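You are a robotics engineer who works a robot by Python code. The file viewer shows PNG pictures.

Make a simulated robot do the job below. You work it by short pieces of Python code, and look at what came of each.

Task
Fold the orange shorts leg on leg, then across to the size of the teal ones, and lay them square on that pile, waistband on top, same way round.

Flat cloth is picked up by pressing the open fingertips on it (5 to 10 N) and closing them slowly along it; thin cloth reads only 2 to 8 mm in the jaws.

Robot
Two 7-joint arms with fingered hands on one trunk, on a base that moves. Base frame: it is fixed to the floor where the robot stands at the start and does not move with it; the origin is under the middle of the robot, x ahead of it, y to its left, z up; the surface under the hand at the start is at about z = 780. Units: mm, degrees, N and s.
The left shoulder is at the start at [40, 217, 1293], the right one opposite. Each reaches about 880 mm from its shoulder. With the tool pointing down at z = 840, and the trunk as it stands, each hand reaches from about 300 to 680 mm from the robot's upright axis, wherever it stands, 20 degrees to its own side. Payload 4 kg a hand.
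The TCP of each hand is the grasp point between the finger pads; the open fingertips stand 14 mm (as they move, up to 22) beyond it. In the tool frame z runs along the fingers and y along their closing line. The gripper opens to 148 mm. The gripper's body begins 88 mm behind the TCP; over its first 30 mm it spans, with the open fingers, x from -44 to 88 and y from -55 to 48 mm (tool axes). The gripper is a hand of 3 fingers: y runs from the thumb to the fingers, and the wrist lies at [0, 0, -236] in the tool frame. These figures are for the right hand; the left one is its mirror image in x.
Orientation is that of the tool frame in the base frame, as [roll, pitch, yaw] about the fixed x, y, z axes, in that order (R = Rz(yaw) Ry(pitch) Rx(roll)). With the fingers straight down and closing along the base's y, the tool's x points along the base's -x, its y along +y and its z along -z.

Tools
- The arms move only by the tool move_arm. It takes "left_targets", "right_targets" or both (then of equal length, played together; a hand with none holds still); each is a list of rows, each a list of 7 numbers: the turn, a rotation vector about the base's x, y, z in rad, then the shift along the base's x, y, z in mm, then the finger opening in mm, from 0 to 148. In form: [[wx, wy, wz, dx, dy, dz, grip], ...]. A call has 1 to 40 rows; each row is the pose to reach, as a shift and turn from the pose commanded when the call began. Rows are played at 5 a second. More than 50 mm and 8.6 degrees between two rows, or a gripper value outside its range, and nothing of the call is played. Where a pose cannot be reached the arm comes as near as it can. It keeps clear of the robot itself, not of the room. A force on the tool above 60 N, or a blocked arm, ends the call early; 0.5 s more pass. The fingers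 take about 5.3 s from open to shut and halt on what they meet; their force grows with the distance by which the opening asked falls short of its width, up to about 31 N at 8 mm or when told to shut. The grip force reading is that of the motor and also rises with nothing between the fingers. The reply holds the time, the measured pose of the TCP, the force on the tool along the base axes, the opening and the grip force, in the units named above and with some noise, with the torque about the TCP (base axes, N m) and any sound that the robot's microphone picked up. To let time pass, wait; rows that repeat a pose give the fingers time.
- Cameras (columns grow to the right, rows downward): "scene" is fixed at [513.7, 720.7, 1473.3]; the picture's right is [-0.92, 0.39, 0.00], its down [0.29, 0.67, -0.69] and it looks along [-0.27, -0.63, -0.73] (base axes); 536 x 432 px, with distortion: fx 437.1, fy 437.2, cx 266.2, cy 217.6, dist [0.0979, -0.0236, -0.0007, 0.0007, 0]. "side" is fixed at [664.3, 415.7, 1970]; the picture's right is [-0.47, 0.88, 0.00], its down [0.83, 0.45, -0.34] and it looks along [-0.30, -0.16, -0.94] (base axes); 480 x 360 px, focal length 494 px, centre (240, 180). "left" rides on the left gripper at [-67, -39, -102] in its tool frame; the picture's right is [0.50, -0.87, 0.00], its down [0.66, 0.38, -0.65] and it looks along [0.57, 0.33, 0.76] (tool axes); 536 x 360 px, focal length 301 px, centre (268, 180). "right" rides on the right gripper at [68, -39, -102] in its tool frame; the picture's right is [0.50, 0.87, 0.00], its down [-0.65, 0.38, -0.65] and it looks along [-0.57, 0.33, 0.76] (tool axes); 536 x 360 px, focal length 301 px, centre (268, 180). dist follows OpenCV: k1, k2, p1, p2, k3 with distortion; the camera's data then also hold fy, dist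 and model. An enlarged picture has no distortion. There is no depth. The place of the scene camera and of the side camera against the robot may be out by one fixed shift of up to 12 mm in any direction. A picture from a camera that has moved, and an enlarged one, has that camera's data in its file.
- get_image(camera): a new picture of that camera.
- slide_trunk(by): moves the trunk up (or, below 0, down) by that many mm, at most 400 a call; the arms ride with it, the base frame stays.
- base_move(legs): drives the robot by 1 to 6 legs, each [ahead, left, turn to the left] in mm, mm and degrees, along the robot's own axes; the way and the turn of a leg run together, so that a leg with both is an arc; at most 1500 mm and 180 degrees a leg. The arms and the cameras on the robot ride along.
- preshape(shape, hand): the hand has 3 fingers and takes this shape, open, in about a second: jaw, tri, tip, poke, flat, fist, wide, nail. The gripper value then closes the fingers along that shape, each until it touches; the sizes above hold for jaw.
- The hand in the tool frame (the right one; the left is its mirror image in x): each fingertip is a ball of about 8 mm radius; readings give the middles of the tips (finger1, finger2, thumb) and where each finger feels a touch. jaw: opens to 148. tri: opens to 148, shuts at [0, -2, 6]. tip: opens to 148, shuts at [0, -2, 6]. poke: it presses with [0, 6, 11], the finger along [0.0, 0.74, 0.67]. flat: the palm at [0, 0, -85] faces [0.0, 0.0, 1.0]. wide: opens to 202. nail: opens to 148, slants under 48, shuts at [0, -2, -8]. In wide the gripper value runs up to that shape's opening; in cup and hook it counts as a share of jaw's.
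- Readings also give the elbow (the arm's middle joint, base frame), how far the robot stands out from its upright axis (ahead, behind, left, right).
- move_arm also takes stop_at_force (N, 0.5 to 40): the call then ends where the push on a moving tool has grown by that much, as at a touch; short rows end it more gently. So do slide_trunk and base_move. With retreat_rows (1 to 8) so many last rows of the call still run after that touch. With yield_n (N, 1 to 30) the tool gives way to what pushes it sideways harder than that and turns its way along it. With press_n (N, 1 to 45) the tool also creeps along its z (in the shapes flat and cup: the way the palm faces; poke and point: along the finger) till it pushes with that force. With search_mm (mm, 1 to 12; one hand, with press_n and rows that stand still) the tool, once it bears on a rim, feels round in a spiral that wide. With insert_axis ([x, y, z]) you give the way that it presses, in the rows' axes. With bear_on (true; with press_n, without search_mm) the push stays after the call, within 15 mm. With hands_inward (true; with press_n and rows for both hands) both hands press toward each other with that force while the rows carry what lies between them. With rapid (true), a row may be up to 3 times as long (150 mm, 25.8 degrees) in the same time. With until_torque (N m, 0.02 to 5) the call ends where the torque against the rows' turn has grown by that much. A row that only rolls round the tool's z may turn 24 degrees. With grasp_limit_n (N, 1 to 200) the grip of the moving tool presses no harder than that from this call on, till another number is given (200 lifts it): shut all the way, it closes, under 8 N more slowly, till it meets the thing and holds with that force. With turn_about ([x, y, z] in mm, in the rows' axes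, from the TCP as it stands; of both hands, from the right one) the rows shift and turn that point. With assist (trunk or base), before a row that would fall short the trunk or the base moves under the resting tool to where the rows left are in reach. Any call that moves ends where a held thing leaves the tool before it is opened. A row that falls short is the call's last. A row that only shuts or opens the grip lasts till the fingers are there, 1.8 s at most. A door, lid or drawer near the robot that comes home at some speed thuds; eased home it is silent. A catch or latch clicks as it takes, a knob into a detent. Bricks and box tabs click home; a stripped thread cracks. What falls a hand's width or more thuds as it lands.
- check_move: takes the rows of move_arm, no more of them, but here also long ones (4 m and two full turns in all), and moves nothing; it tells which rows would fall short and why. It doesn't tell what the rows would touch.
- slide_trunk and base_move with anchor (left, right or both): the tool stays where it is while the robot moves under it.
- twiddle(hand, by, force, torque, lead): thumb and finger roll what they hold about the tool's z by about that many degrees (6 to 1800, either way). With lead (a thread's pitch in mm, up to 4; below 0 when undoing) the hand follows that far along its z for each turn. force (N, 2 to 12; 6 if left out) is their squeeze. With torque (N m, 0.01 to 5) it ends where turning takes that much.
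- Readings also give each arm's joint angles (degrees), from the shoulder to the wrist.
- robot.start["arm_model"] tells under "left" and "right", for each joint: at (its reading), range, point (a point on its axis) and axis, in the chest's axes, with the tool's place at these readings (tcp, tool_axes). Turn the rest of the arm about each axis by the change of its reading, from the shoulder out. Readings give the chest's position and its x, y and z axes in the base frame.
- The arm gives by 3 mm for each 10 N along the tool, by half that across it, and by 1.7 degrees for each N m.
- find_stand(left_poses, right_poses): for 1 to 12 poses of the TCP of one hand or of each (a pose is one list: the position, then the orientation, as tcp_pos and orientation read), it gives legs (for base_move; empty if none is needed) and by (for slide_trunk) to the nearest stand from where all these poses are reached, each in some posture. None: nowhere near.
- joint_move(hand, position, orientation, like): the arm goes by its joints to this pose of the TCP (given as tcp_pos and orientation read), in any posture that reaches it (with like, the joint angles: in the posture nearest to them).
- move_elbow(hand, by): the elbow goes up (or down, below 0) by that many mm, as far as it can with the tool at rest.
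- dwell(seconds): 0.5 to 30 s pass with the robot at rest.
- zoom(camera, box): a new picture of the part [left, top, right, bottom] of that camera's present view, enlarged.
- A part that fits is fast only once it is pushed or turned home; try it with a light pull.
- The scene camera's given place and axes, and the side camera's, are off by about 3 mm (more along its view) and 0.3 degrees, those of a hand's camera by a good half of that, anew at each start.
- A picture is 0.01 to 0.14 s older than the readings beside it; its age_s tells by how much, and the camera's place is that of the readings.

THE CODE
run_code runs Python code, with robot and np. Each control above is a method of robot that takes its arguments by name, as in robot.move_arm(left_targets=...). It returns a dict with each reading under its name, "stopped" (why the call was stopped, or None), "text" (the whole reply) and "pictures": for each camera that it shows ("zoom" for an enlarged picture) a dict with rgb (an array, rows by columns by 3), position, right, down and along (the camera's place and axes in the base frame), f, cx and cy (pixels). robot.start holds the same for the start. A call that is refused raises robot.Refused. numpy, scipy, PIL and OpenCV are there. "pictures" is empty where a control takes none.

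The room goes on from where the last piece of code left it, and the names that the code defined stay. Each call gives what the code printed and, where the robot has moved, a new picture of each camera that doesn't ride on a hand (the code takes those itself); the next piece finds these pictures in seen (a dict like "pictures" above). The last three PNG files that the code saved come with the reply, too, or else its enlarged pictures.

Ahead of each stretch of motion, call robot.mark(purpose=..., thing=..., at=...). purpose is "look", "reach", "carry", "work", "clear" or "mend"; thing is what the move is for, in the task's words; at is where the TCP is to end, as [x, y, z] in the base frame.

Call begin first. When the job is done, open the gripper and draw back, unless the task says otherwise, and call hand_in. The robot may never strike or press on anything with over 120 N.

Request:
begin()

```text
The code runs in /workdir/runs/start0.
time: 0.0
left_tcp_pos: [341.6, 377.4, 1042.4]
left_orientation: [-179.9, -0.1, -180.0]
left_force: [0.0, 0.0, 0.0]
left_wrist_torque: [0.0, 0.0, 0.0]
left_opening: 147.9
left_grip_force: 0.0
left_shape: jaw
left_fingertips: [[-71.0, 40.7, 5.6], [71.3, 40.4, 7.0], [-0.5, -82.0, 6.0]]
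left_joint angles: [49.5, 75.8, -45.6, 129.6, -137.2, 123.6, -83.2]
left_elbow: [138.0, 565.0, 1237.0]
right_tcp_pos: [313.4, 21.5, 1110.3]
right_orientation: [180.0, 0.0, 179.9]
right_force: [0.0, 0.0, 0.0]
right_wrist_torque: [0.0, 0.0, 0.0]
right_opening: 147.9
right_grip_force: 0.1
right_shape: jaw
right_fingertips: [[70.4, 41.3, 5.9], [-71.1, 41.0, 6.7], [0.0, -81.6, 6.8]]
right_joint angles: [140.7, -5.1, -128.8, 124.4, 140.6, -41.9, 10.5]
right_elbow: [284.0, -161.0, 1561.0]
trunk travel left (down, up): [-462.0, 43.0]
robot x, y, heading: [0.2, 0.1, -0.0]
stands out: [440.0, 280.0, 640.0, 280.0]
chest position: [4.2, 2.8, 1292.0]
chest axes: [[1.0, 0.0, -0.0033], [0.0, 1.0, -0.0022], [0.0033, 0.0022, 1.0]]
at 0 s; pictures: scene, side
```

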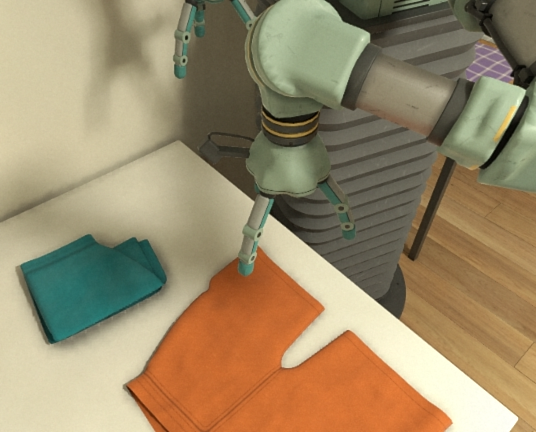

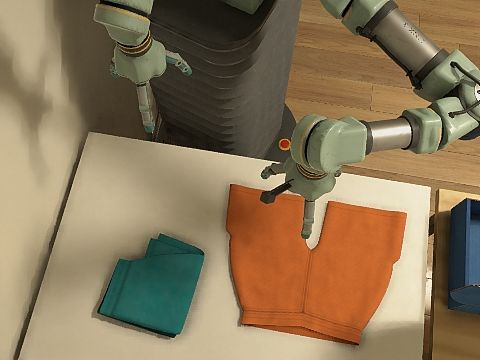

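```python
print(robot.start.keys())
for k,v in robot.start['pictures'].items():
    print(k,{a:b for a,b in v.items() if a!='rgb'})
from PIL import Image
z1=robot.zoom(camera='side',box=[80,215,230,350])
z2=robot.zoom(camera='side',box=[210,165,420,360])
z3=robot.zoom(camera='scene',box=[0,210,190,360])
for i,z in enumerate([z1,z2,z3]):
    p=z['pictures']['zoom']; print(p['rgb'].shape,{a:b for a,b in p.items() if a!='rgb'})
    Image.fromarray(p['rgb']).save(f'z{i}.png')
```

```text
dict_keys(['stopped', 'text', 'time', 'left_tcp_pos', 'left_orientation', 'left_force', 'left_wrist_torque', 'left_opening', 'left_grip_force', 'left_shape', 'left_fingertips', 'left_joint angles', 'left_elbow', 'right_tcp_pos', 'right_orientation', 'right_force', 'right_wrist_torque', 'right_opening', 'right_grip_force', 'right_shape', 'right_fingertips', 'right_joint angles', 'right_elbow', 'trunk travel left (down, up)', 'robot x, y, heading', 'stands out', 'chest position', 'chest axes', 'pictures', 'arm_model'])
scene {'position': array([ 513.7,  720.7, 1473.3]), 'right': array([-0.9192,  0.3938,  0.    ]), 'down': array([ 0.2868,  0.6694, -0.6854]), 'along': array([-0.2699, -0.63  , -0.7282]), 'f': 437.1, 'cx': 266.2, 'cy': 217.6, 'fy': 437.2, 'dist': array([ 0.0979, -0.0236, -0.0007,  0.0007,  0.    ]), 'model': 'radial', 'age_s': 0.079}
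right {'position': array([ 246.7,  -17.8, 1212.1]), 'right': array([-5.005e-01,  8.657e-01,  3.000e-04]), 'down': array([0.655 , 0.3786, 0.654 ]), 'along': array([ 0.566 ,  0.3275, -0.7565]), 'f': 301.1, 'cx': 268.0, 'cy': 180.0, 'age_s': 0.098}
left {'position': array([ 408.1,  337.4, 1145.1]), 'right': array([-0.4991, -0.8666,  0.0017]), 'down': array([-0.655 ,  0.3784,  0.6541]), 'along': array([-0.5674,  0.3254, -0.7565]), 'f': 301.1, 'cx': 268.0, 'cy': 180.0, 'age_s': 0.077}
side {'position': array([ 664.3,  415.7, 1970. ]), 'right': array([-0.474 ,  0.8805,  0.    ]), 'down': array([ 0.8267,  0.445 , -0.3442]), 'along': array([-0.3031, -0.1632, -0.9389]), 'f': 494.5, 'cx': 240.0, 'cy': 180.0, 'age_s': 0.09}
(360, 480, 3) {'position': array([ 664.3,  415.7, 1970. ]), 'right': array([-0.474 ,  0.8805,  0.    ]), 'down': array([ 0.8267,  0.445 , -0.3442]), 'along': array([-0.3031, -0.1632, -0.9389]), 'f': 1318.8, 'cx': 466.7, 'cy': -93.3, 'age_s': 0.09}
(360, 480, 3) {'position': array([ 664.3,  415.7, 1970. ]), 'right': array([-0.474 ,  0.8805,  0.    ]), 'down': array([ 0.8267,  0.445 , -0.3442]), 'along': array([-0.3031, -0.1632, -0.9389]), 'f': 913.0, 'cx': 101.5, 'cy': 27.7, 'age_s': 0.09}
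(434, 536, 3) {'position': array([ 513.7,  720.7, 1473.3]), 'right': array([-0.9192,  0.3938,  0.    ]), 'down': array([ 0.2868,  0.6694, -0.6854]), 'along': array([-0.2699, -0.63  , -0.7282]), 'f': 1278.8, 'cx': 756.1, 'cy': 22.2, 'age_s': 0.079}
at 0 s; pictures: z0.png, z1.png, z2.png
```

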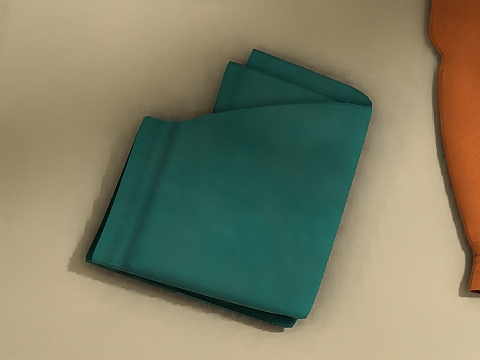

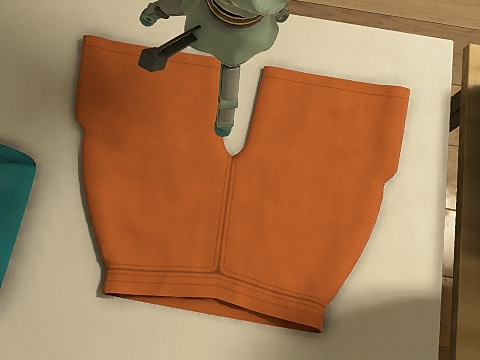

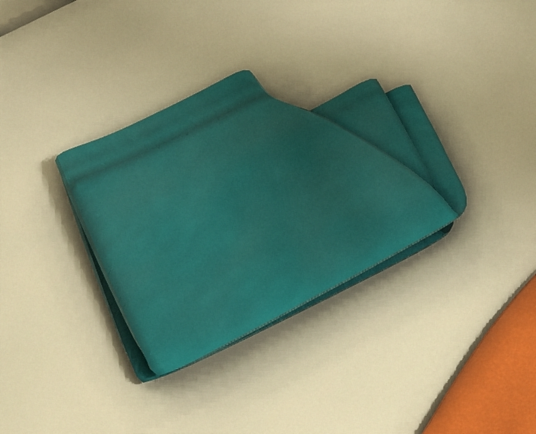

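```python
import cv2
from PIL import Image, ImageDraw
def proj(c,P):
    P=np.asarray(P,float); d=P-c['position']
    x=d@c['right']/(d@c['along']); y=d@c['down']/(d@c['along'])
    if 'dist' in c and c['dist'] is not None:
        k1,k2,p1,p2,k3=c['dist']; r2=x*x+y*y; s=1+k1*r2+k2*r2**2+k3*r2**3
        x,y=x*s+2*p1*x*y+p2*(r2+2*x*x), y*s+p1*(r2+2*y*y)+2*p2*x*y
    return np.stack([c['f']*x+c['cx'],c.get('fy',c['f'])*y+c['cy']],-1)
def ray(c,uv):
    x=(uv[0]-c['cx'])/c['f']; y=(uv[1]-c['cy'])/c.get('fy',c['f'])
    if 'dist' in c and c['dist'] is not None:
        K=np.array([[c['f'],0,c['cx']],[0,c.get('fy',c['f']),c['cy']],[0,0,1]])
        x,y=cv2.undistortPoints(np.array([[uv]],float),K,np.array(c['dist']))[0,0]
    d=x*c['right']+y*c['down']+c['along']; return d/np.linalg.norm(d)
def onz(c,uv,z=780):
    d=ray(c,uv); return c['position']+d*(z-c['position'][2])/d[2]
def tri(obs):
    A=np.zeros((3,3));b=np.zeros(3)
    for c,uv in obs:
        d=ray(c,uv);M=np.eye(3)-np.outer(d,d);A+=M;b+=M@c['position']
    p=np.linalg.solve(A,b)
    return p,[np.linalg.norm(np.cross(p-c['position'],ray(c,uv))) for c,uv in obs]
def ortho(c,z=780,xr=(150,850),yr=(-250,750),s=1.0,grid=50,name=None):
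    # picture: up = +x, left = +y
    xs=np.arange(xr[1],xr[0],-1/s); ys=np.arange(yr[1],yr[0],-1/s)
    X,Y=np.meshgrid(xs,ys,indexing='ij')
    P=np.stack([X,Y,np.full_like(X,z)],-1)
    uv=proj(c,P).astype(np.float32)
    im=cv2.remap(np.ascontiguousarray(c['rgb']),uv[...,0],uv[...,1],cv2.INTER_CUBIC)
    im[((P-c['position'])@c['along'])<=0]=0
    raw=im.copy()
    I=Image.fromarray(im);D=ImageDraw.Draw(I,'RGBA')
    if grid:
        for x in range(int(np.ceil(xr[0]/grid))*grid,int(xr[1])+1,grid):
            v=(xr[1]-x)*s; D.line([(0,v),(im.shape[1],v)],fill=(255,255,255,70)); D.text((2,v),str(x),fill=(0,0,255,255))
        for y in range(int(np.ceil(yr[0]/grid))*grid,int(yr[1])+1,grid):
            u=(yr[1]-y)*s; D.line([(u,0),(u,im.shape[0])],fill=(255,255,255,70)); D.text((u+2,2),str(y),fill=(0,0,255,255))
    if name: I.save(name)
    return raw
S=robot.start['pictures']
ortho(S['side'],name='o1.png');ortho(S['scene'],name='o2.png')
Image.fromarray(np.vstack([S['left']['rgb'],S['right']['rgb']])).save('h.png')
```

```text
at 0 s; pictures: o1.png, o2.png, h.png
```

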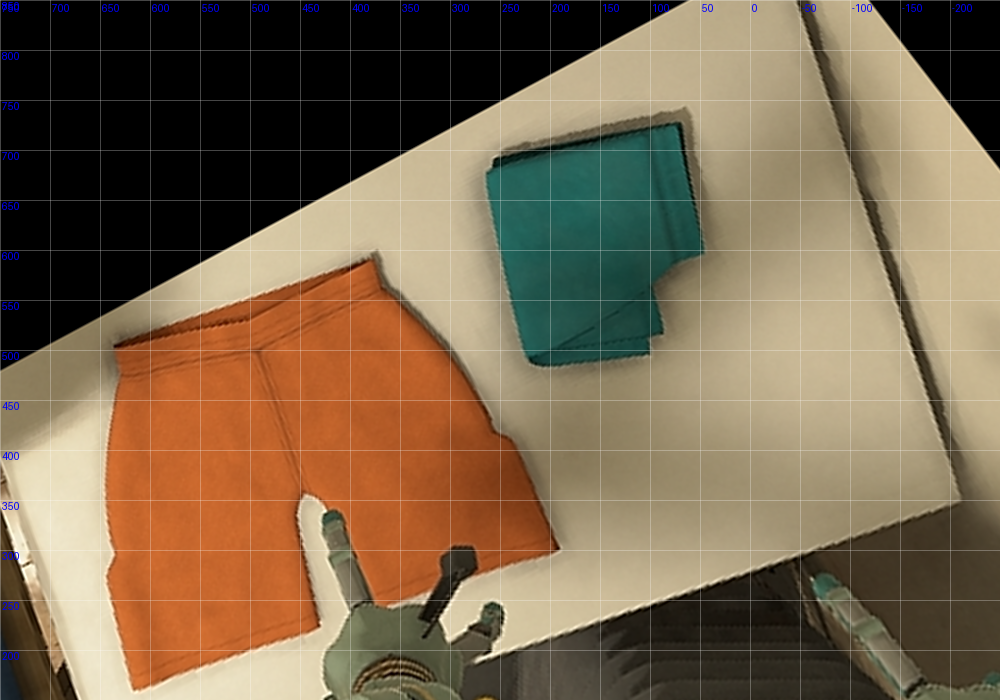

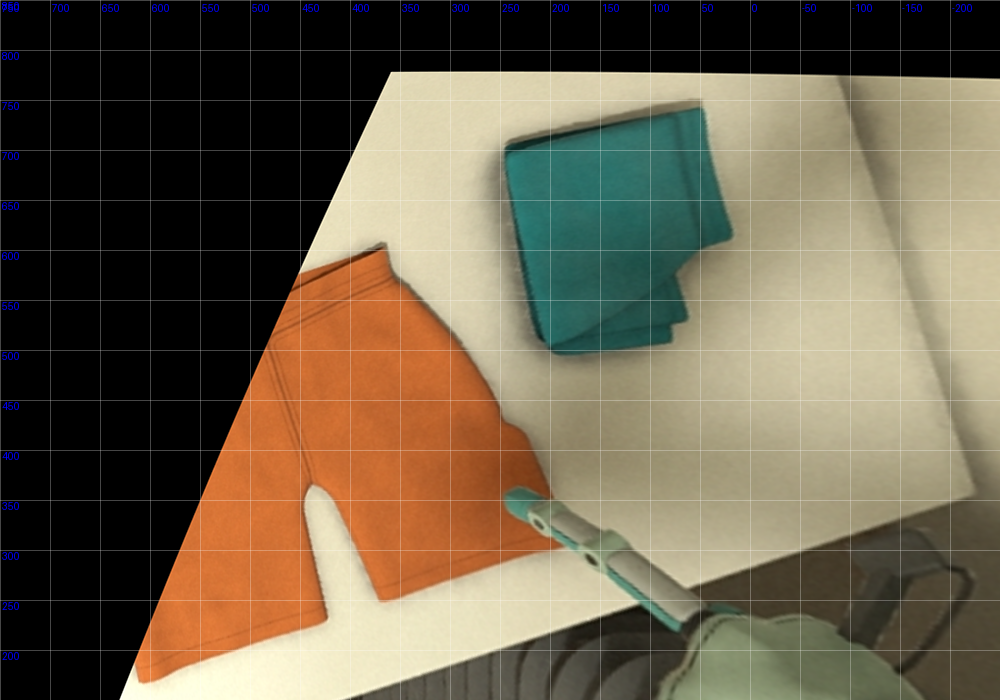

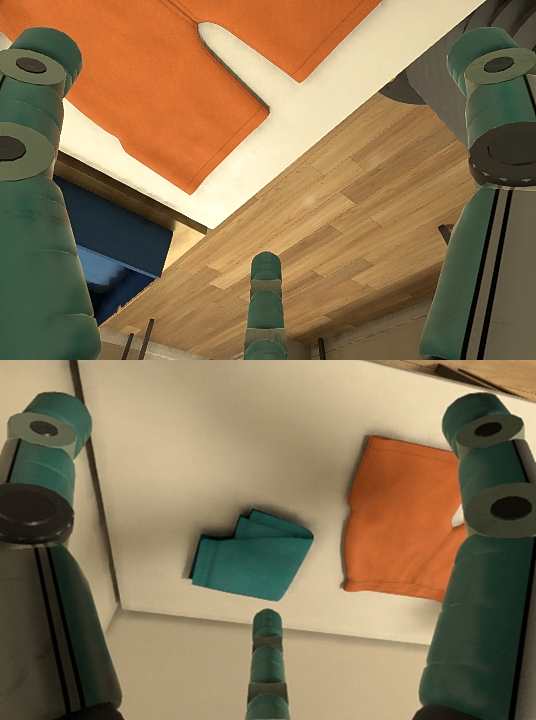

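```python
ortho(S['right'],name='o1.png');ortho(S['left'],name='o2.png')
z=robot.zoom(camera='right',box=[175,130,335,260])['pictures']['zoom']; Image.fromarray(z['rgb']).save('z0.png'); ZR=z
import json
for h in ['left','right']:
    print(h, robot.start['arm_model'][h])
```

```text
left {'at': [49.51, 75.77, -45.6, 129.65, -137.2, 123.56, -83.21], 'range': [[-66.0, 170.0], [-23.0, 147.0], [-147.0, 147.0], [2.0, 144.0], [-164.0, 164.0], [-164.0, 164.0], [-172.0, 172.0]], 'point': [[35.8, 143.6, 1.3], [35.8, 213.7, 1.4], [56.3, 320.0, -15.8], [133.7, 562.6, -53.3], [213.4, 514.6, -40.6], [333.4, 372.2, -9.3], [333.7, 372.4, -64.3]], 'axis': [[0.0, -1.0, -0.0022], [0.6468, -0.0017, 0.7627], [-0.1875, -0.9697, 0.1569], [0.0551, -0.1699, -0.9839], [-0.6355, 0.7541, -0.1657], [0.1002, 0.8583, 0.5032], [-0.0056, -0.0029, 1.0]], 'slides': [False, False, False, False, False, False, False], 'tcp': [334.7, 372.9, -245.0], 'tool_axes': [[-1.0, 0.0007, -0.0056], [0.0007, 1.0, 0.0029], [0.0056, 0.0029, -1.0]]}
right {'at': [140.65, -5.08, -128.79, 124.41, 140.65, -41.88, 10.53], 'range': [[-66.0, 170.0], [-23.0, 147.0], [-147.0, 147.0], [2.0, 144.0], [-164.0, 164.0], [-164.0, 164.0], [-172.0, 172.0]], 'point': [[35.8, -149.2, 0.6], [35.8, -219.4, 0.5], [104.7, -209.9, 85.1], [278.8, -164.3, 269.2], [302.7, -96.3, 209.1], [304.5, 15.6, 56.9], [304.9, 15.8, 1.9]], 'axis': [[0.0, -1.0, -0.0022], [0.7754, 0.0014, -0.6315], [0.629, 0.0868, 0.7725], [-0.6394, 0.623, 0.4506], [0.0093, 0.5922, -0.8057], [0.8549, 0.1596, -0.4936], [0.0069, 0.0045, -1.0]], 'slides': [False, False, False, False, False, False, False], 'tcp': [306.1, 16.6, -178.8], 'tool_axes': [[-1.0, 0.0011, -0.0069], [0.0011, 1.0, 0.0045], [0.0069, 0.0045, -1.0]]}
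at 0 s; pictures: o1.png, o2.png, z0.png
```

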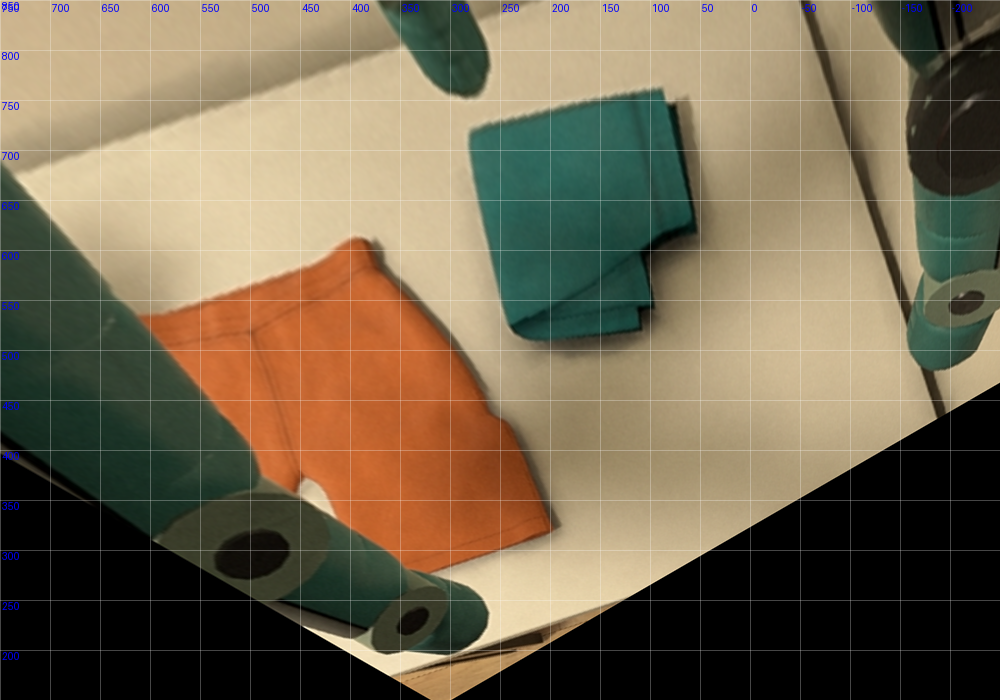

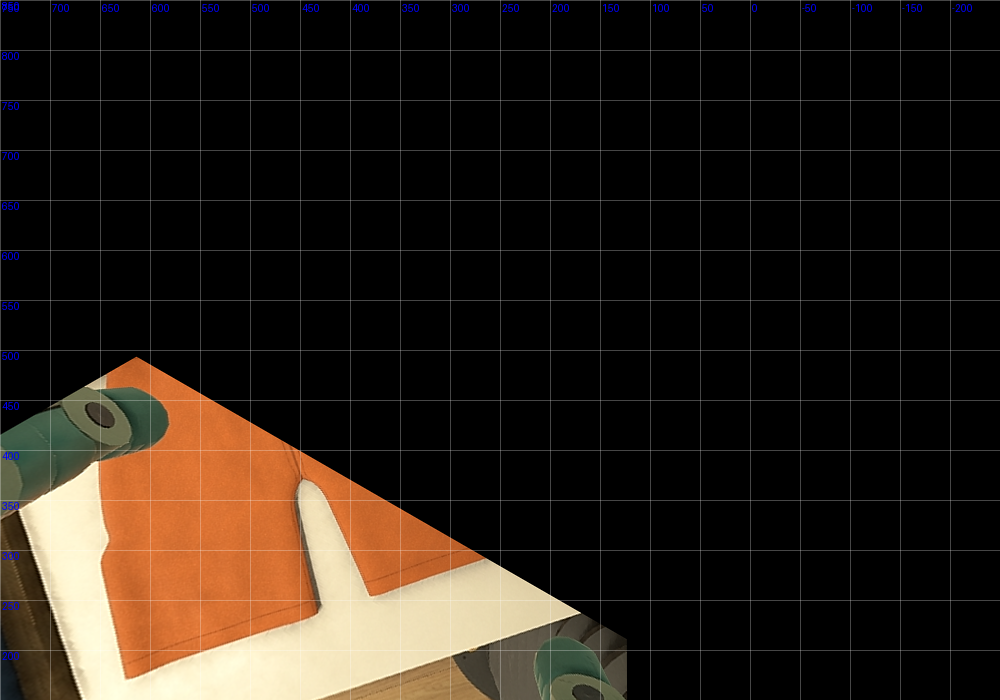

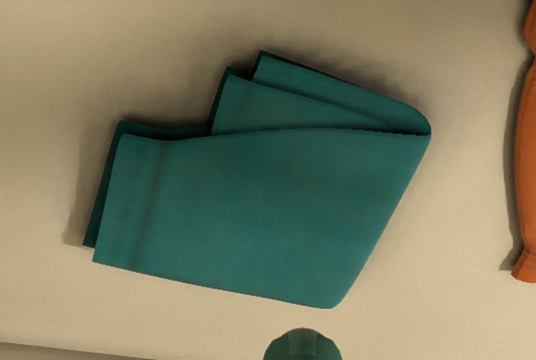

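```python
def zoom_at(cam,xr,yr,z=780,c0=None):
    c=c0 if c0 is not None else robot.get_image(camera=cam)['pictures'][cam]
    P=np.array([[x,y,z] for x in xr for y in yr],float)
    uv=proj(c,P); H,W=c['rgb'].shape[:2]
    b=[max(0,uv[:,0].min()),max(0,uv[:,1].min()),min(W,uv[:,0].max()),min(H,uv[:,1].max())]
    return robot.zoom(camera=cam,box=[int(v) for v in b])['pictures']['zoom']
ims=[]
ZT={}
for cam in ['side','scene','right']:
    z=zoom_at(cam,(480,780),(10,310)); ZT[cam]=z
    ortho(z,xr=(470,780),yr=(0,310),s=2.5,name=f't_{cam}.png')
```

```text
at 0 s; pictures: t_side.png, t_scene.png, t_right.png
```

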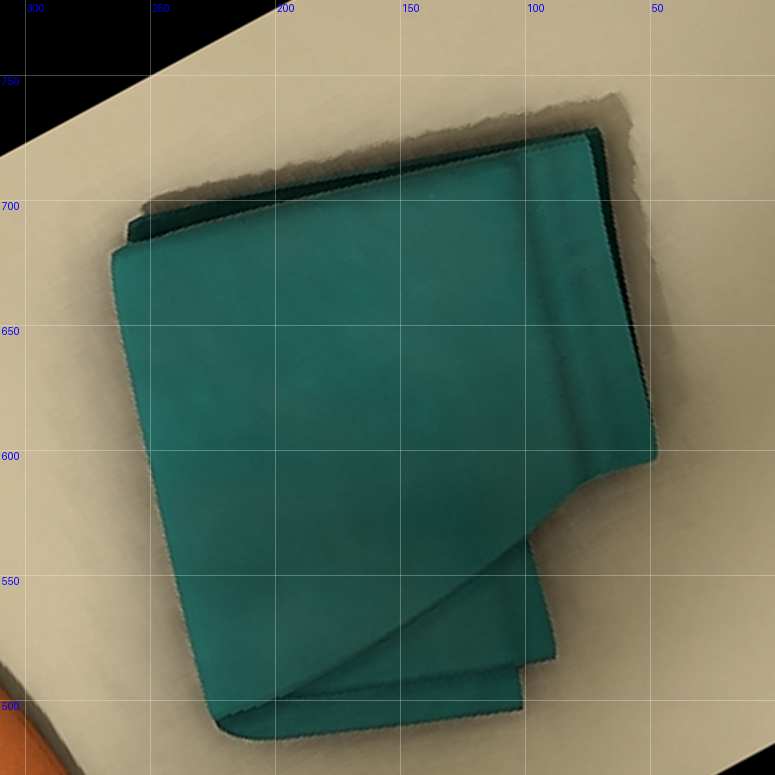

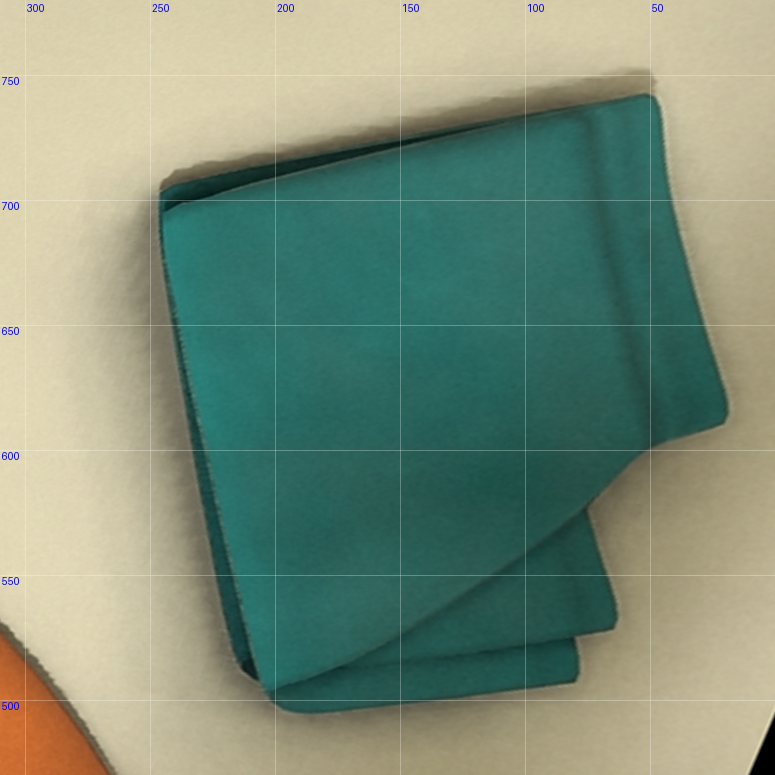

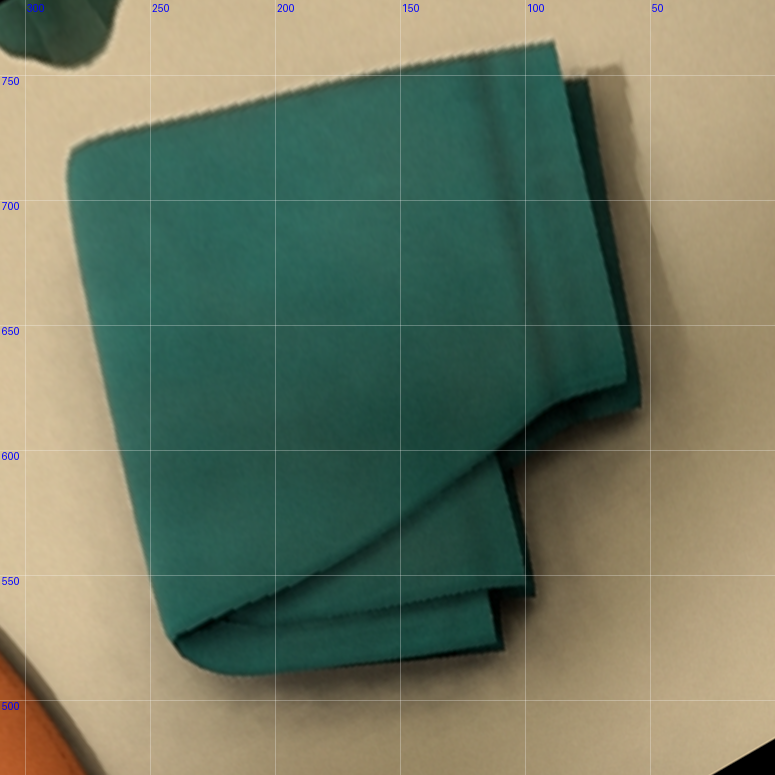

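```python
from scipy.optimize import least_squares
from scipy.spatial.transform import Rotation as Rot
obs={
'hemLo':dict(side=(160,616),scene=(167,610),left=(171,624)),
'hemLi':dict(side=(223,431),scene=(228,423),left=(236,431)),
'hemRi':dict(scene=(249,370),left=(253,380)),
'hemRo':dict(side=(301,191),right=(319,199)),
'crotch':dict(side=(357,446),scene=(365,436),left=(372,447),right=(372,447)),
'junc':dict(side=(500,492),scene=(514,479),right=(519,498)),
'waistR':dict(side=(592,377),scene=(603,364),right=(612,388)),
'tWfar':dict(side=(726,74),scene=(742,49),right=(763,89)),
'tWnear':dict(side=(596,47),scene=(611,20),right=(627,60)),
'tFfar':dict(side=(680,265),scene=(695,245),right=(721,282)),
'tFnear':dict(side=(492,223),scene=(503,203),right=(525,240)),
'tHem1':dict(side=(517,88),scene=(529,64),right=(546,100)),
'tHem2':dict(side=(496,101),scene=(507,79),right=(523,111)),
}
cams=['side','scene','left','right'];names=list(obs)
def res(p):
    sh=p[:3]; r=[sh/6]
    cp={}
    for i,c in enumerate(cams):
        k=1 if i<2 else .6
        t=p[3+6*i:6+6*i];w=p[6+6*i:9+6*i]
        r+= [t/(2*k),w/(0.2*k)]
        cp[c]=(S[c]['position']+t+(sh if i<2 else 0),Rot.from_rotvec(np.radians(w)))
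    X=p[27:].reshape(-1,3)
    for n,x in zip(names,X):
        for c,xy in obs[n].items():
            d=cp[c][1].apply(np.array([*xy,780])-S[c]['position']);d/=np.linalg.norm(d)
            r.append(np.cross(x-cp[c][0],d)/1.5)
    return np.concatenate(r)
p0=np.r_[np.zeros(27),np.array([[*list(obs[n].values())[0],785] for n in names]).ravel()]
sol=least_squares(res,p0);p=sol.x
print(sol.cost,p[:3].round(1),p[3:27].reshape(4,6).round(2))
PT={n:x for n,x in zip(names,p[27:].reshape(-1,3))}
for n in names: print(n,PT[n].round(1))
CORR={c:(p[3+6*i:6+6*i]+p[:3],Rot.from_rotvec(np.radians(p[6+6*i:9+6*i]))) for i,c in enumerate(cams[:2])}
def fix(c,cam):
    if cam not in CORR: return c
    t,R=CORR[cam]; c=dict(c); c['position']=c['position']+t
    for k in ['right','down','along']: c[k]=R.apply(c[k])
    return c
z=fix(robot.zoom(camera='side',box=[205,165,445,360])['pictures']['zoom'],'side')
ortho(z,z=785,xr=(100,650),yr=(150,720),s=1.7,name='o1.png')
```

```text
16.008542230556195 [ 4.8  0.2 -5.6] [[ 1.5  -0.44  0.   -0.05 -0.22 -0.03]
 [-0.97  0.46 -0.63  0.1   0.05 -0.  ]
 [-0.29 -0.42 -0.36 -0.04  0.01  0.01]
 [ 0.09  0.41  0.59  0.07 -0.02 -0.01]]
hemLo [178.5 613.5 790.8]
hemLi [237.  429.6 783.7]
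hemRi [256.6 378.5 786.9]
hemRo [317.5 193.8 792.7]
crotch [371.4 443.9 785.8]
junc [514.8 488.4 790.9]
waistR [603.2 376.8 793.4]
tWfar [734.5  82.8 805.6]
tWnear [608.4  55.7 804.7]
tFfar [691.3 267.1 805.2]
tFnear [507.8 227.1 804.8]
tHem1 [531.3  94.8 803. ]
tHem2 [510.6 106.4 800.3]
at 0 s; pictures: o1.png
```

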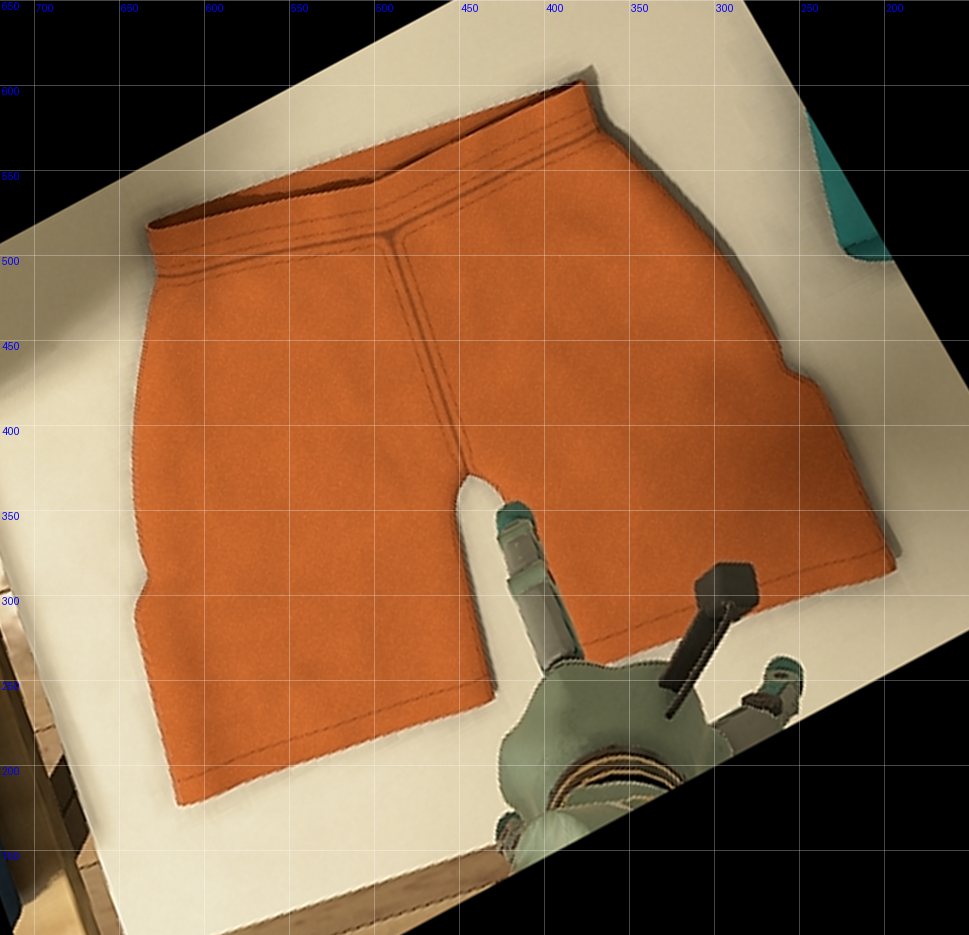

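```python
z=robot.zoom(camera='side',box=[130,0,370,180])['pictures']['zoom']; Image.fromarray(z['rgb']).resize((960,720),Image.LANCZOS).save('z0.png'); ZA=fix(z,'side')
z=robot.zoom(camera='scene',box=[180,0,536,340])['pictures']['zoom']; Image.fromarray(z['rgb']).resize((z['rgb'].shape[1]*2,z['rgb'].shape[0]*2),Image.LANCZOS).save('z1.png'); ZB=fix(z,'scene')
ortho(fix(S['side'],'side'),z=0,xr=(-600,500),yr=(-600,900),s=.6,grid=100,name='o1.png')
for cam,uv in [('side',(89,132)),('side',(431,186)),('scene',(179,141)),('scene',(519,416))]:
    print(cam,onz(fix(S[cam],cam),uv,780).round())
print('leg',onz(fix(S['scene'],'scene'),(413,258),0).round())
```

```text
side [ 363. -207.  780.]
side [ 79. 643. 780.]
scene [ 362. -206.  780.]
scene [ 79. 642. 780.]
leg [-502.  -89.    0.]
at 0 s; pictures: z0.png, z1.png, o1.png
```

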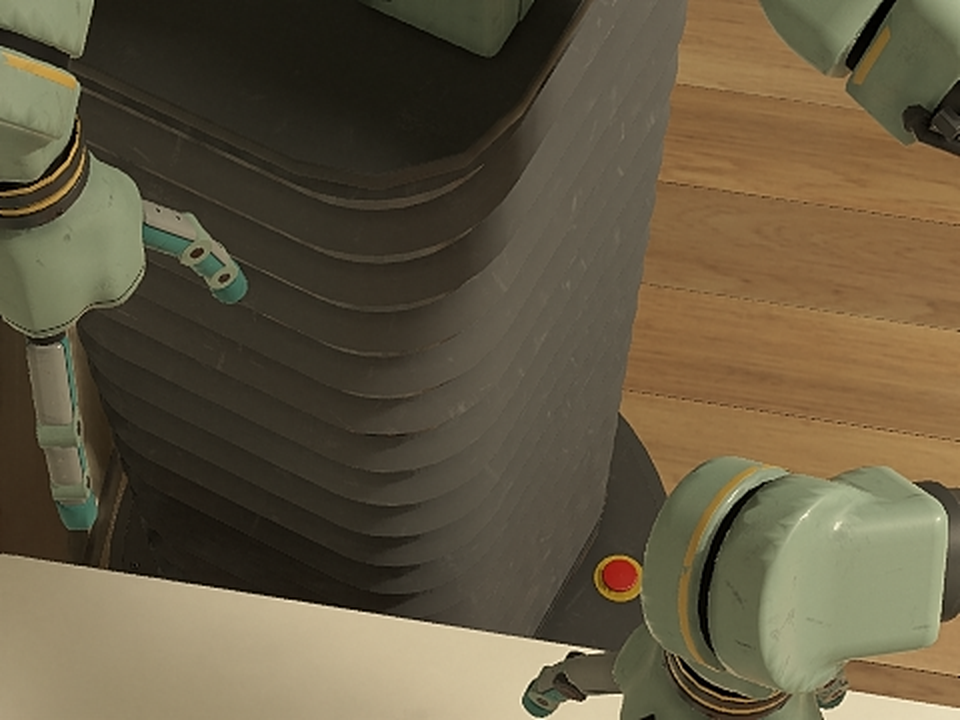

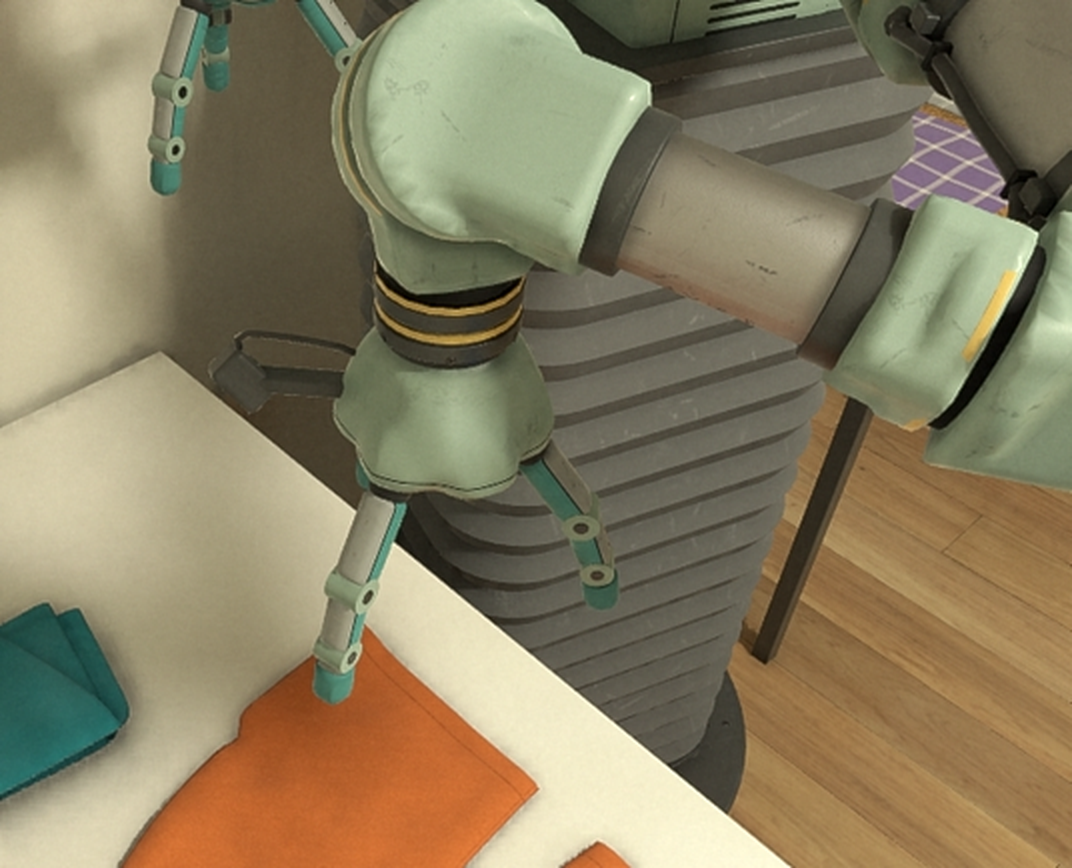

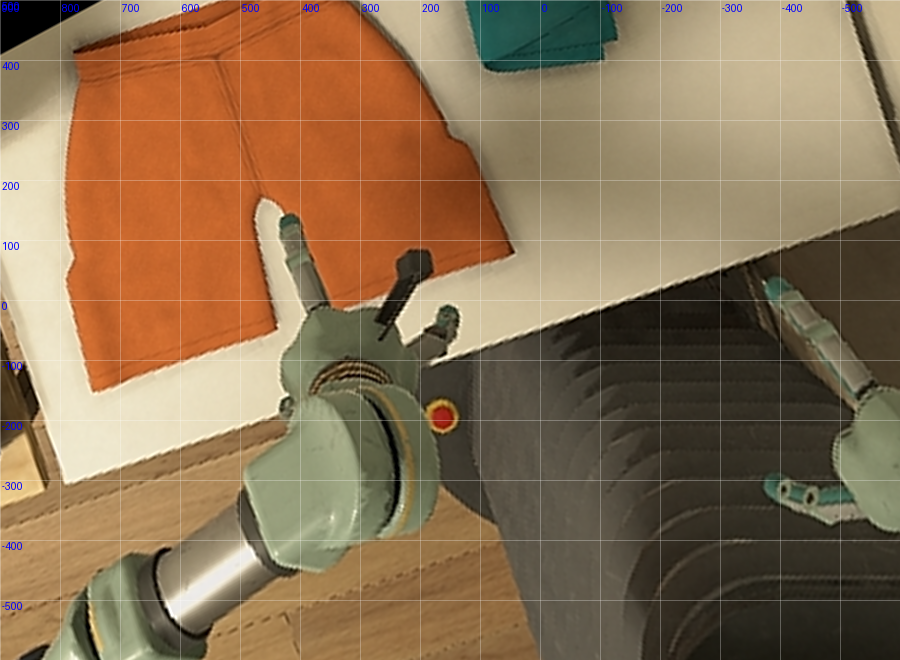

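```python
import matplotlib; matplotlib.use('Agg')
import matplotlib.pyplot as plt
plt.figure(figsize=(8,8))
for c,pts in [(ZB,[(362,200),(365,10),(915,120),(800,470),(705,740),(410,520)]),(ZA,[(686,20),(612,480),(80,340),(120,470),(450,175),(480,560)])]:
    for uv in pts:
        d=ray(c,(uv[0]/2,uv[1]/2)); P=np.array([c['position']+d*(z-c['position'][2])/d[2] for z in (1200,1000,800,600,400,200)])
        plt.plot(P[:,0],P[:,1],'.-',label=str(uv))
plt.plot([363,79],[-207,643],'k');plt.legend();plt.axis('equal');plt.xlim(-400,400);plt.ylim(-400,400);plt.grid();plt.savefig('o1.png')
AM=robot.start['arm_model']
def fk(h,q):
    m=AM[h];R=np.eye(3);t=np.zeros(3);pts=[];axs=[]
    for i in range(7):
        p=np.array(m['point'][i]);a=np.array(m['axis'][i]);a=a/np.linalg.norm(a)
        pts.append(R@p+t);axs.append(R@a)
        Ri=Rot.from_rotvec(a*np.radians(q[i]-m['at'][i])).as_matrix()
        t=t+R@(p-Ri@p);R=R@Ri
    return R@np.array(m['tcp'])+t,R@np.array(m['tool_axes']).T,np.array(pts),np.array(axs)
for h in ['left','right']:
    print(fk(h,AM[h]['at'])[:2])
    q=np.array(AM[h]['at']);q[3]=2;p=fk(h,q)[2];print(np.linalg.norm(p[5]-p[1]))
```

```text
Traceback (most recent call last):
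  File "code7", line 2, in <module>
    import matplotlib; matplotlib.use('Agg')
    ^^^^^^^^^^^^^^^^^
ModuleNotFoundError: No module named 'matplotlib'
at 0 s; pictures: none, as the robot has not moved
```

```python
I=Image.new('RGB',(800,800),'white');D=ImageDraw.Draw(I)
f=lambda p:(400-p[1],400-p[0])
for g in range(-400,401,50):
    D.line([f((g,-400)),f((g,400))],fill=(220,220,220));D.line([f((-400,g)),f((400,g))],fill=(220,220,220));D.text(f((g,400)),str(g),fill='blue');D.text(f((400,g)),str(g),fill='blue')
for c,pts,col in [(ZB,[(362,200),(365,10),(915,120),(800,470),(705,740),(410,520)],'red'),(ZA,[(686,20),(612,480),(80,340),(120,470),(450,175),(480,560)],'green')]:
    for uv in pts:
        d=ray(c,(uv[0]/2,uv[1]/2)); zs=(1200,1000,800,600,400,200);P=np.array([c['position']+d*(z-c['position'][2])/d[2] for z in zs])
        D.line([f(p) for p in P],fill=col)
        for p,z in zip(P,zs): D.text(f(p),str(z),fill=col)
D.line([f((363,-207)),f((79,643))],fill='black');I.save('o1.png')
AM=robot.start['arm_model']
def fk(h,q):
    m=AM[h];R=np.eye(3);t=np.zeros(3);pts=[];axs=[]
    for i in range(7):
        p=np.array(m['point'][i]);a=np.array(m['axis'][i]);a=a/np.linalg.norm(a)
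        pts.append(R@p+t);axs.append(R@a)
        Ri=Rot.from_rotvec(a*np.radians(q[i]-m['at'][i])).as_matrix()
        t=t+R@(p-Ri@p);R=R@Ri
    return R@np.array(m['tcp'])+t,R@np.array(m['tool_axes']).T,np.array(pts),np.array(axs)
for h in ['left','right']:
    print(fk(h,AM[h]['at'])[:2])
    q=np.array(AM[h]['at']);q[3]=2;p=fk(h,q)[2];print(np.linalg.norm(p[5]-p[1]))
```

```text
(array([ 334.7,  372.9, -245. ]), array([[-1.0e+00,  7.0e-04,  5.6e-03],
       [ 7.0e-04,  1.0e+00,  2.9e-03],
       [-5.6e-03,  2.9e-03, -1.0e+00]]))
643.9850184876176
(array([ 306.1,   16.6, -178.8]), array([[-1.    ,  0.0011,  0.0069],
       [ 0.0011,  1.    ,  0.0045],
       [-0.0069,  0.0045, -1.    ]]))
644.002819539079
at 0 s; pictures: o1.png
```

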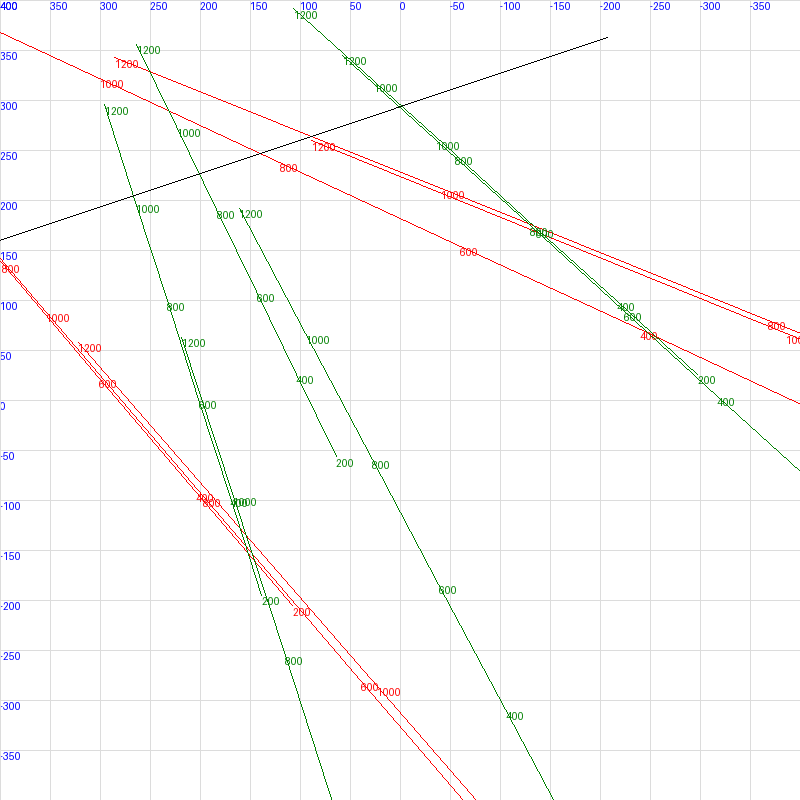

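```python
import time
TH=18.5
def Rz(a): return Rot.from_euler('z',a,degrees=True).as_matrix()
U=Rz(TH)[:,0];N=Rz(TH)[:,1];Z=np.array([0,0,1.])
def W(u,n,z): return U*u+N*n+Z*z
def T(p): p=np.asarray(p,float); return np.array([p@U,p@N,p[2]])
R0=np.diag([-1.,1,-1])
def tool(yaw,leann=0,leanu=0):
    # yaw about z from the start attitude; leann: wrist leans to +n; leanu: wrist leans to +u
    return Rot.from_rotvec(np.radians(-U*leann+N*leanu)).as_matrix()@Rz(yaw)@R0
def eul(o): return Rot.from_euler('xyz',o,degrees=True).as_matrix()
last=robot.start
CMD={h:(np.array(last[h+'_tcp_pos']),eul(last[h+'_orientation'])) for h in ['left','right']}
def row(h,p,R,g):
    p0,Ra=CMD[h]
    return [*Rot.from_matrix(R@Ra.T).as_rotvec(),*(np.asarray(p)-p0),float(g)]
def emu(p,R,st):
    u0,n0,hd,dz=st
    Q=Rz(-hd); return Q@(p-W(u0,n0,0))-Z*dz,Q@R
def chk(L,Rr):
    kw={}
    if L: kw['left_targets']=[row('left',*emu(p,R,st),60) for p,R,st in L]
    if Rr: kw['right_targets']=[row('right',*emu(p,R,st),60) for p,R,st in Rr]
    return robot.check_move(**kw)
st=(0,200,0,-200)
t=time.time()
r=chk([(W(655,200,860),tool(TH),st),(W(655,200,795),tool(TH),st),(W(655,300,900),tool(TH),st),(W(655,410,810),tool(TH,20),st)],
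      [(W(400,125,860),tool(TH),st),(W(400,125,795),tool(TH),st),(W(400,300,960),tool(TH),st),(W(400,490,810),tool(TH,20),st)])
print(time.time()-t);print(r)
r=robot.find_stand(left_poses=[[*W(655,200,795),180,0,180+TH],[*W(655,410,810),180,0,180+TH]],right_poses=[[*W(400,125,795),180,0,180+TH],[*W(400,490,810),180,0,180+TH]])
print(r['text'])
r=robot.find_stand(right_poses=[[*W(655,200,795),180,0,180+TH],[*W(655,410,810),180,0,180+TH]],left_poses=[[*W(400,125,795),180,0,180+TH],[*W(400,490,810),180,0,180+TH]])
print(r['text'])
```

```text
0.4505479335784912
{'stopped': None, 'text': "right hand would fall short: row 4 (row 4: the arm would meet the robot's body; short by 236.0 mm and 20.0 degrees; no clear posture reaches the last pose from here; it does with the base 0.0 mm ahead and 300.0 to the left; with assist the robot looks for a place from which the rows are in reach)\nleft fingertips at the last pose, as now bent (base frame): [[609.0, 463.0, 992.0], [474.0, 418.0, 992.0], [578.0, 331.0, 1034.0]]\nright fingertips at the last pose, as now bent (base frame): [[207.0, 413.0, 991.0], [342.0, 458.0, 992.0], [311.0, 326.0, 1033.0]]", 'right hand would fall short': "row 4 (row 4: the arm would meet the robot's body; short by 236.0 mm and 20.0 degrees; no clear posture reaches the last pose from here; it does with the base 0.0 mm ahead and 300.0 to the left; with assist the robot looks for a place from which the rows are in reach)", 'left fingertips at the last pose, as now bent (base frame)': [[609.0, 463.0, 992.0], [474.0, 418.0, 992.0], [578.0, 331.0, 1034.0]], 'right fingertips at the last pose, as now bent (base frame)': [[207.0, 413.0, 991.0], [342.0, 458.0, 992.0], [311.0, 326.0, 1033.0]], 'pictures': {}}
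legs: [[0.0, 300.0, 0.0], [0.0, 0.0, 15.0]]
by: -400.0
legs: None
by: None
at 0 s; pictures: scene, side
```

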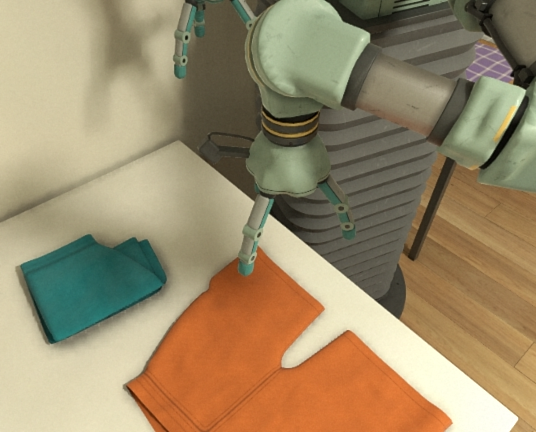

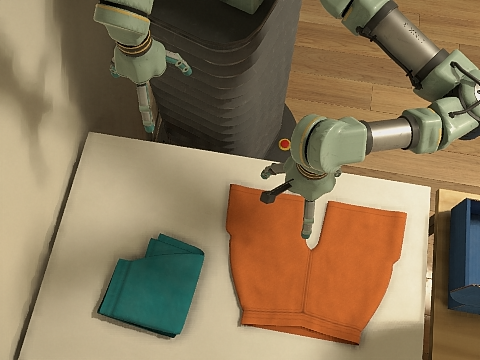

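```python
import re
def short(r):
    s=[]
    for k,v in r.items():
        if 'short' in k:
            m=re.search(r'short by ([\d.]+) mm and ([\d.]+)',v); why=re.search(r'\(row \d+: ([^;]*)',v)
            s.append(k[0]+':'+(m.group(1)+'/'+m.group(2) if m else '')+' '+(why.group(1)[-22:] if why else v[:60]))
    return ' | '.join(s) or 'ok'
for hd in [-10,0,10,18]:
  for n0 in [100,170,240,310]:
    st=(0,n0,hd,-200)
    r=chk([(W(655,200,860),tool(TH),st),(W(655,200,792),tool(TH),st)],[(W(400,125,860),tool(TH),st),(W(400,125,792),tool(TH),st)])
    print('pick',hd,n0,short(r))
for hd in [-20,-10,0,10,18]:
  for n0 in [310,380,450,520]:
    st=(0,n0,hd,-200)
    r=chk([(W(655,340,900),tool(TH),st),(W(655,415,812),tool(TH,20),st)],[(W(400,370,950),tool(TH),st),(W(400,495,812),tool(TH,20),st)])
    print('place',hd,n0,short(r))
```

```text
pick -10 100 ok
pick -10 170 ok
pick -10 240 ok
pick -10 310 ok
pick 0 100 ok
pick 0 170 ok
pick 0 240 ok
pick 0 310 ok
pick 10 100 ok
pick 10 170 ok
pick 10 240 ok
pick 10 310 l:21.0/0.0 the arm is stretched
pick 18 100 ok
pick 18 170 ok
pick 18 240 l:21.0/0.0 the arm is stretched
pick 18 310 l:55.0/0.0 the arm is stretched
place -20 310 r:67.0/9.0 (1 is at the shoulder)
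place -20 380 r:20.0/3.0  meet the robot's body
place -20 450 r:131.0/14.0 (1 is at the shoulder)
place -20 520 r:67.0/7.0 (1 is at the shoulder)
place -10 310 r:21.0/3.0  meet the robot's body
place -10 380 r:133.0/14.0 (1 is at the shoulder)
place -10 450 r:68.0/7.0 (1 is at the shoulder)
place -10 520 r:6.0/1.0 (1 is at the shoulder)
place 0 310 r:136.0/15.0 (1 is at the shoulder)
place 0 380 r:74.0/8.0 (1 is at the shoulder)
place 0 450 r:9.0/1.0 (1 is at the shoulder)
place 0 520 l:20.0/1.0 the arm is stretched
place 10 310 r:77.0/8.0 (1 is at the shoulder)
place 10 380 r:16.0/2.0 (1 is at the shoulder)
place 10 450 l:21.0/0.0 the arm is stretched | r:16.0/2.0  meet the robot's body
place 10 520 l:64.0/1.0 the arm is stretched | r:116.0/13.0 uld meet the other arm
place 18 310 r:116.0/13.0  meet the robot's body
place 18 380 l:23.0/0.0 the arm is stretched | r:164.0/18.0 uld meet the other arm
place 18 450 l:57.0/0.0 the arm is stretched | r:150.0/16.0 uld meet the other arm
place 18 520 l:97.0/0.0 (1 is at the shoulder) | r:111.0/12.0 uld meet the other arm
at 0 s; pictures: scene, side
```

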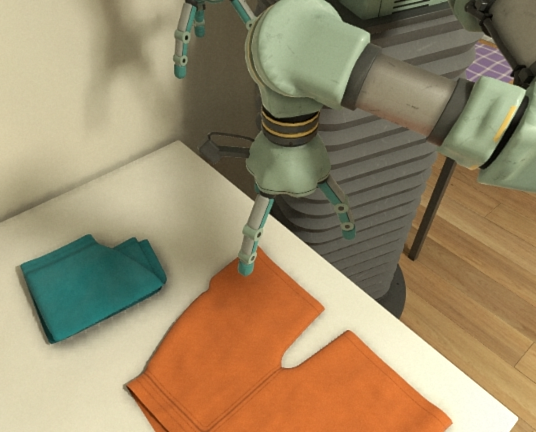

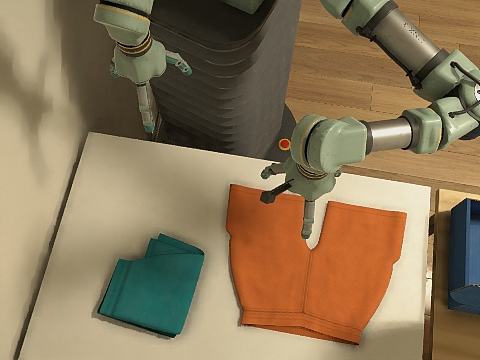

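```python
z=robot.zoom(camera='side',box=[380,140,480,260])['pictures']['zoom']; Image.fromarray(z['rgb']).resize((960,720),Image.LANCZOS).save('z0.png'); ZA=fix(z,'side')
z=robot.zoom(camera='left',box=[70,170,290,360])['pictures']['zoom']; Image.fromarray(z['rgb']).resize((1072,720),Image.LANCZOS).save('z1.png'); ZB=z
print(ZA['rgb'].shape,ZB['rgb'].shape)
```

```text
(360, 480, 3) (360, 536, 3)
at 0 s; pictures: z0.png, z1.png
```

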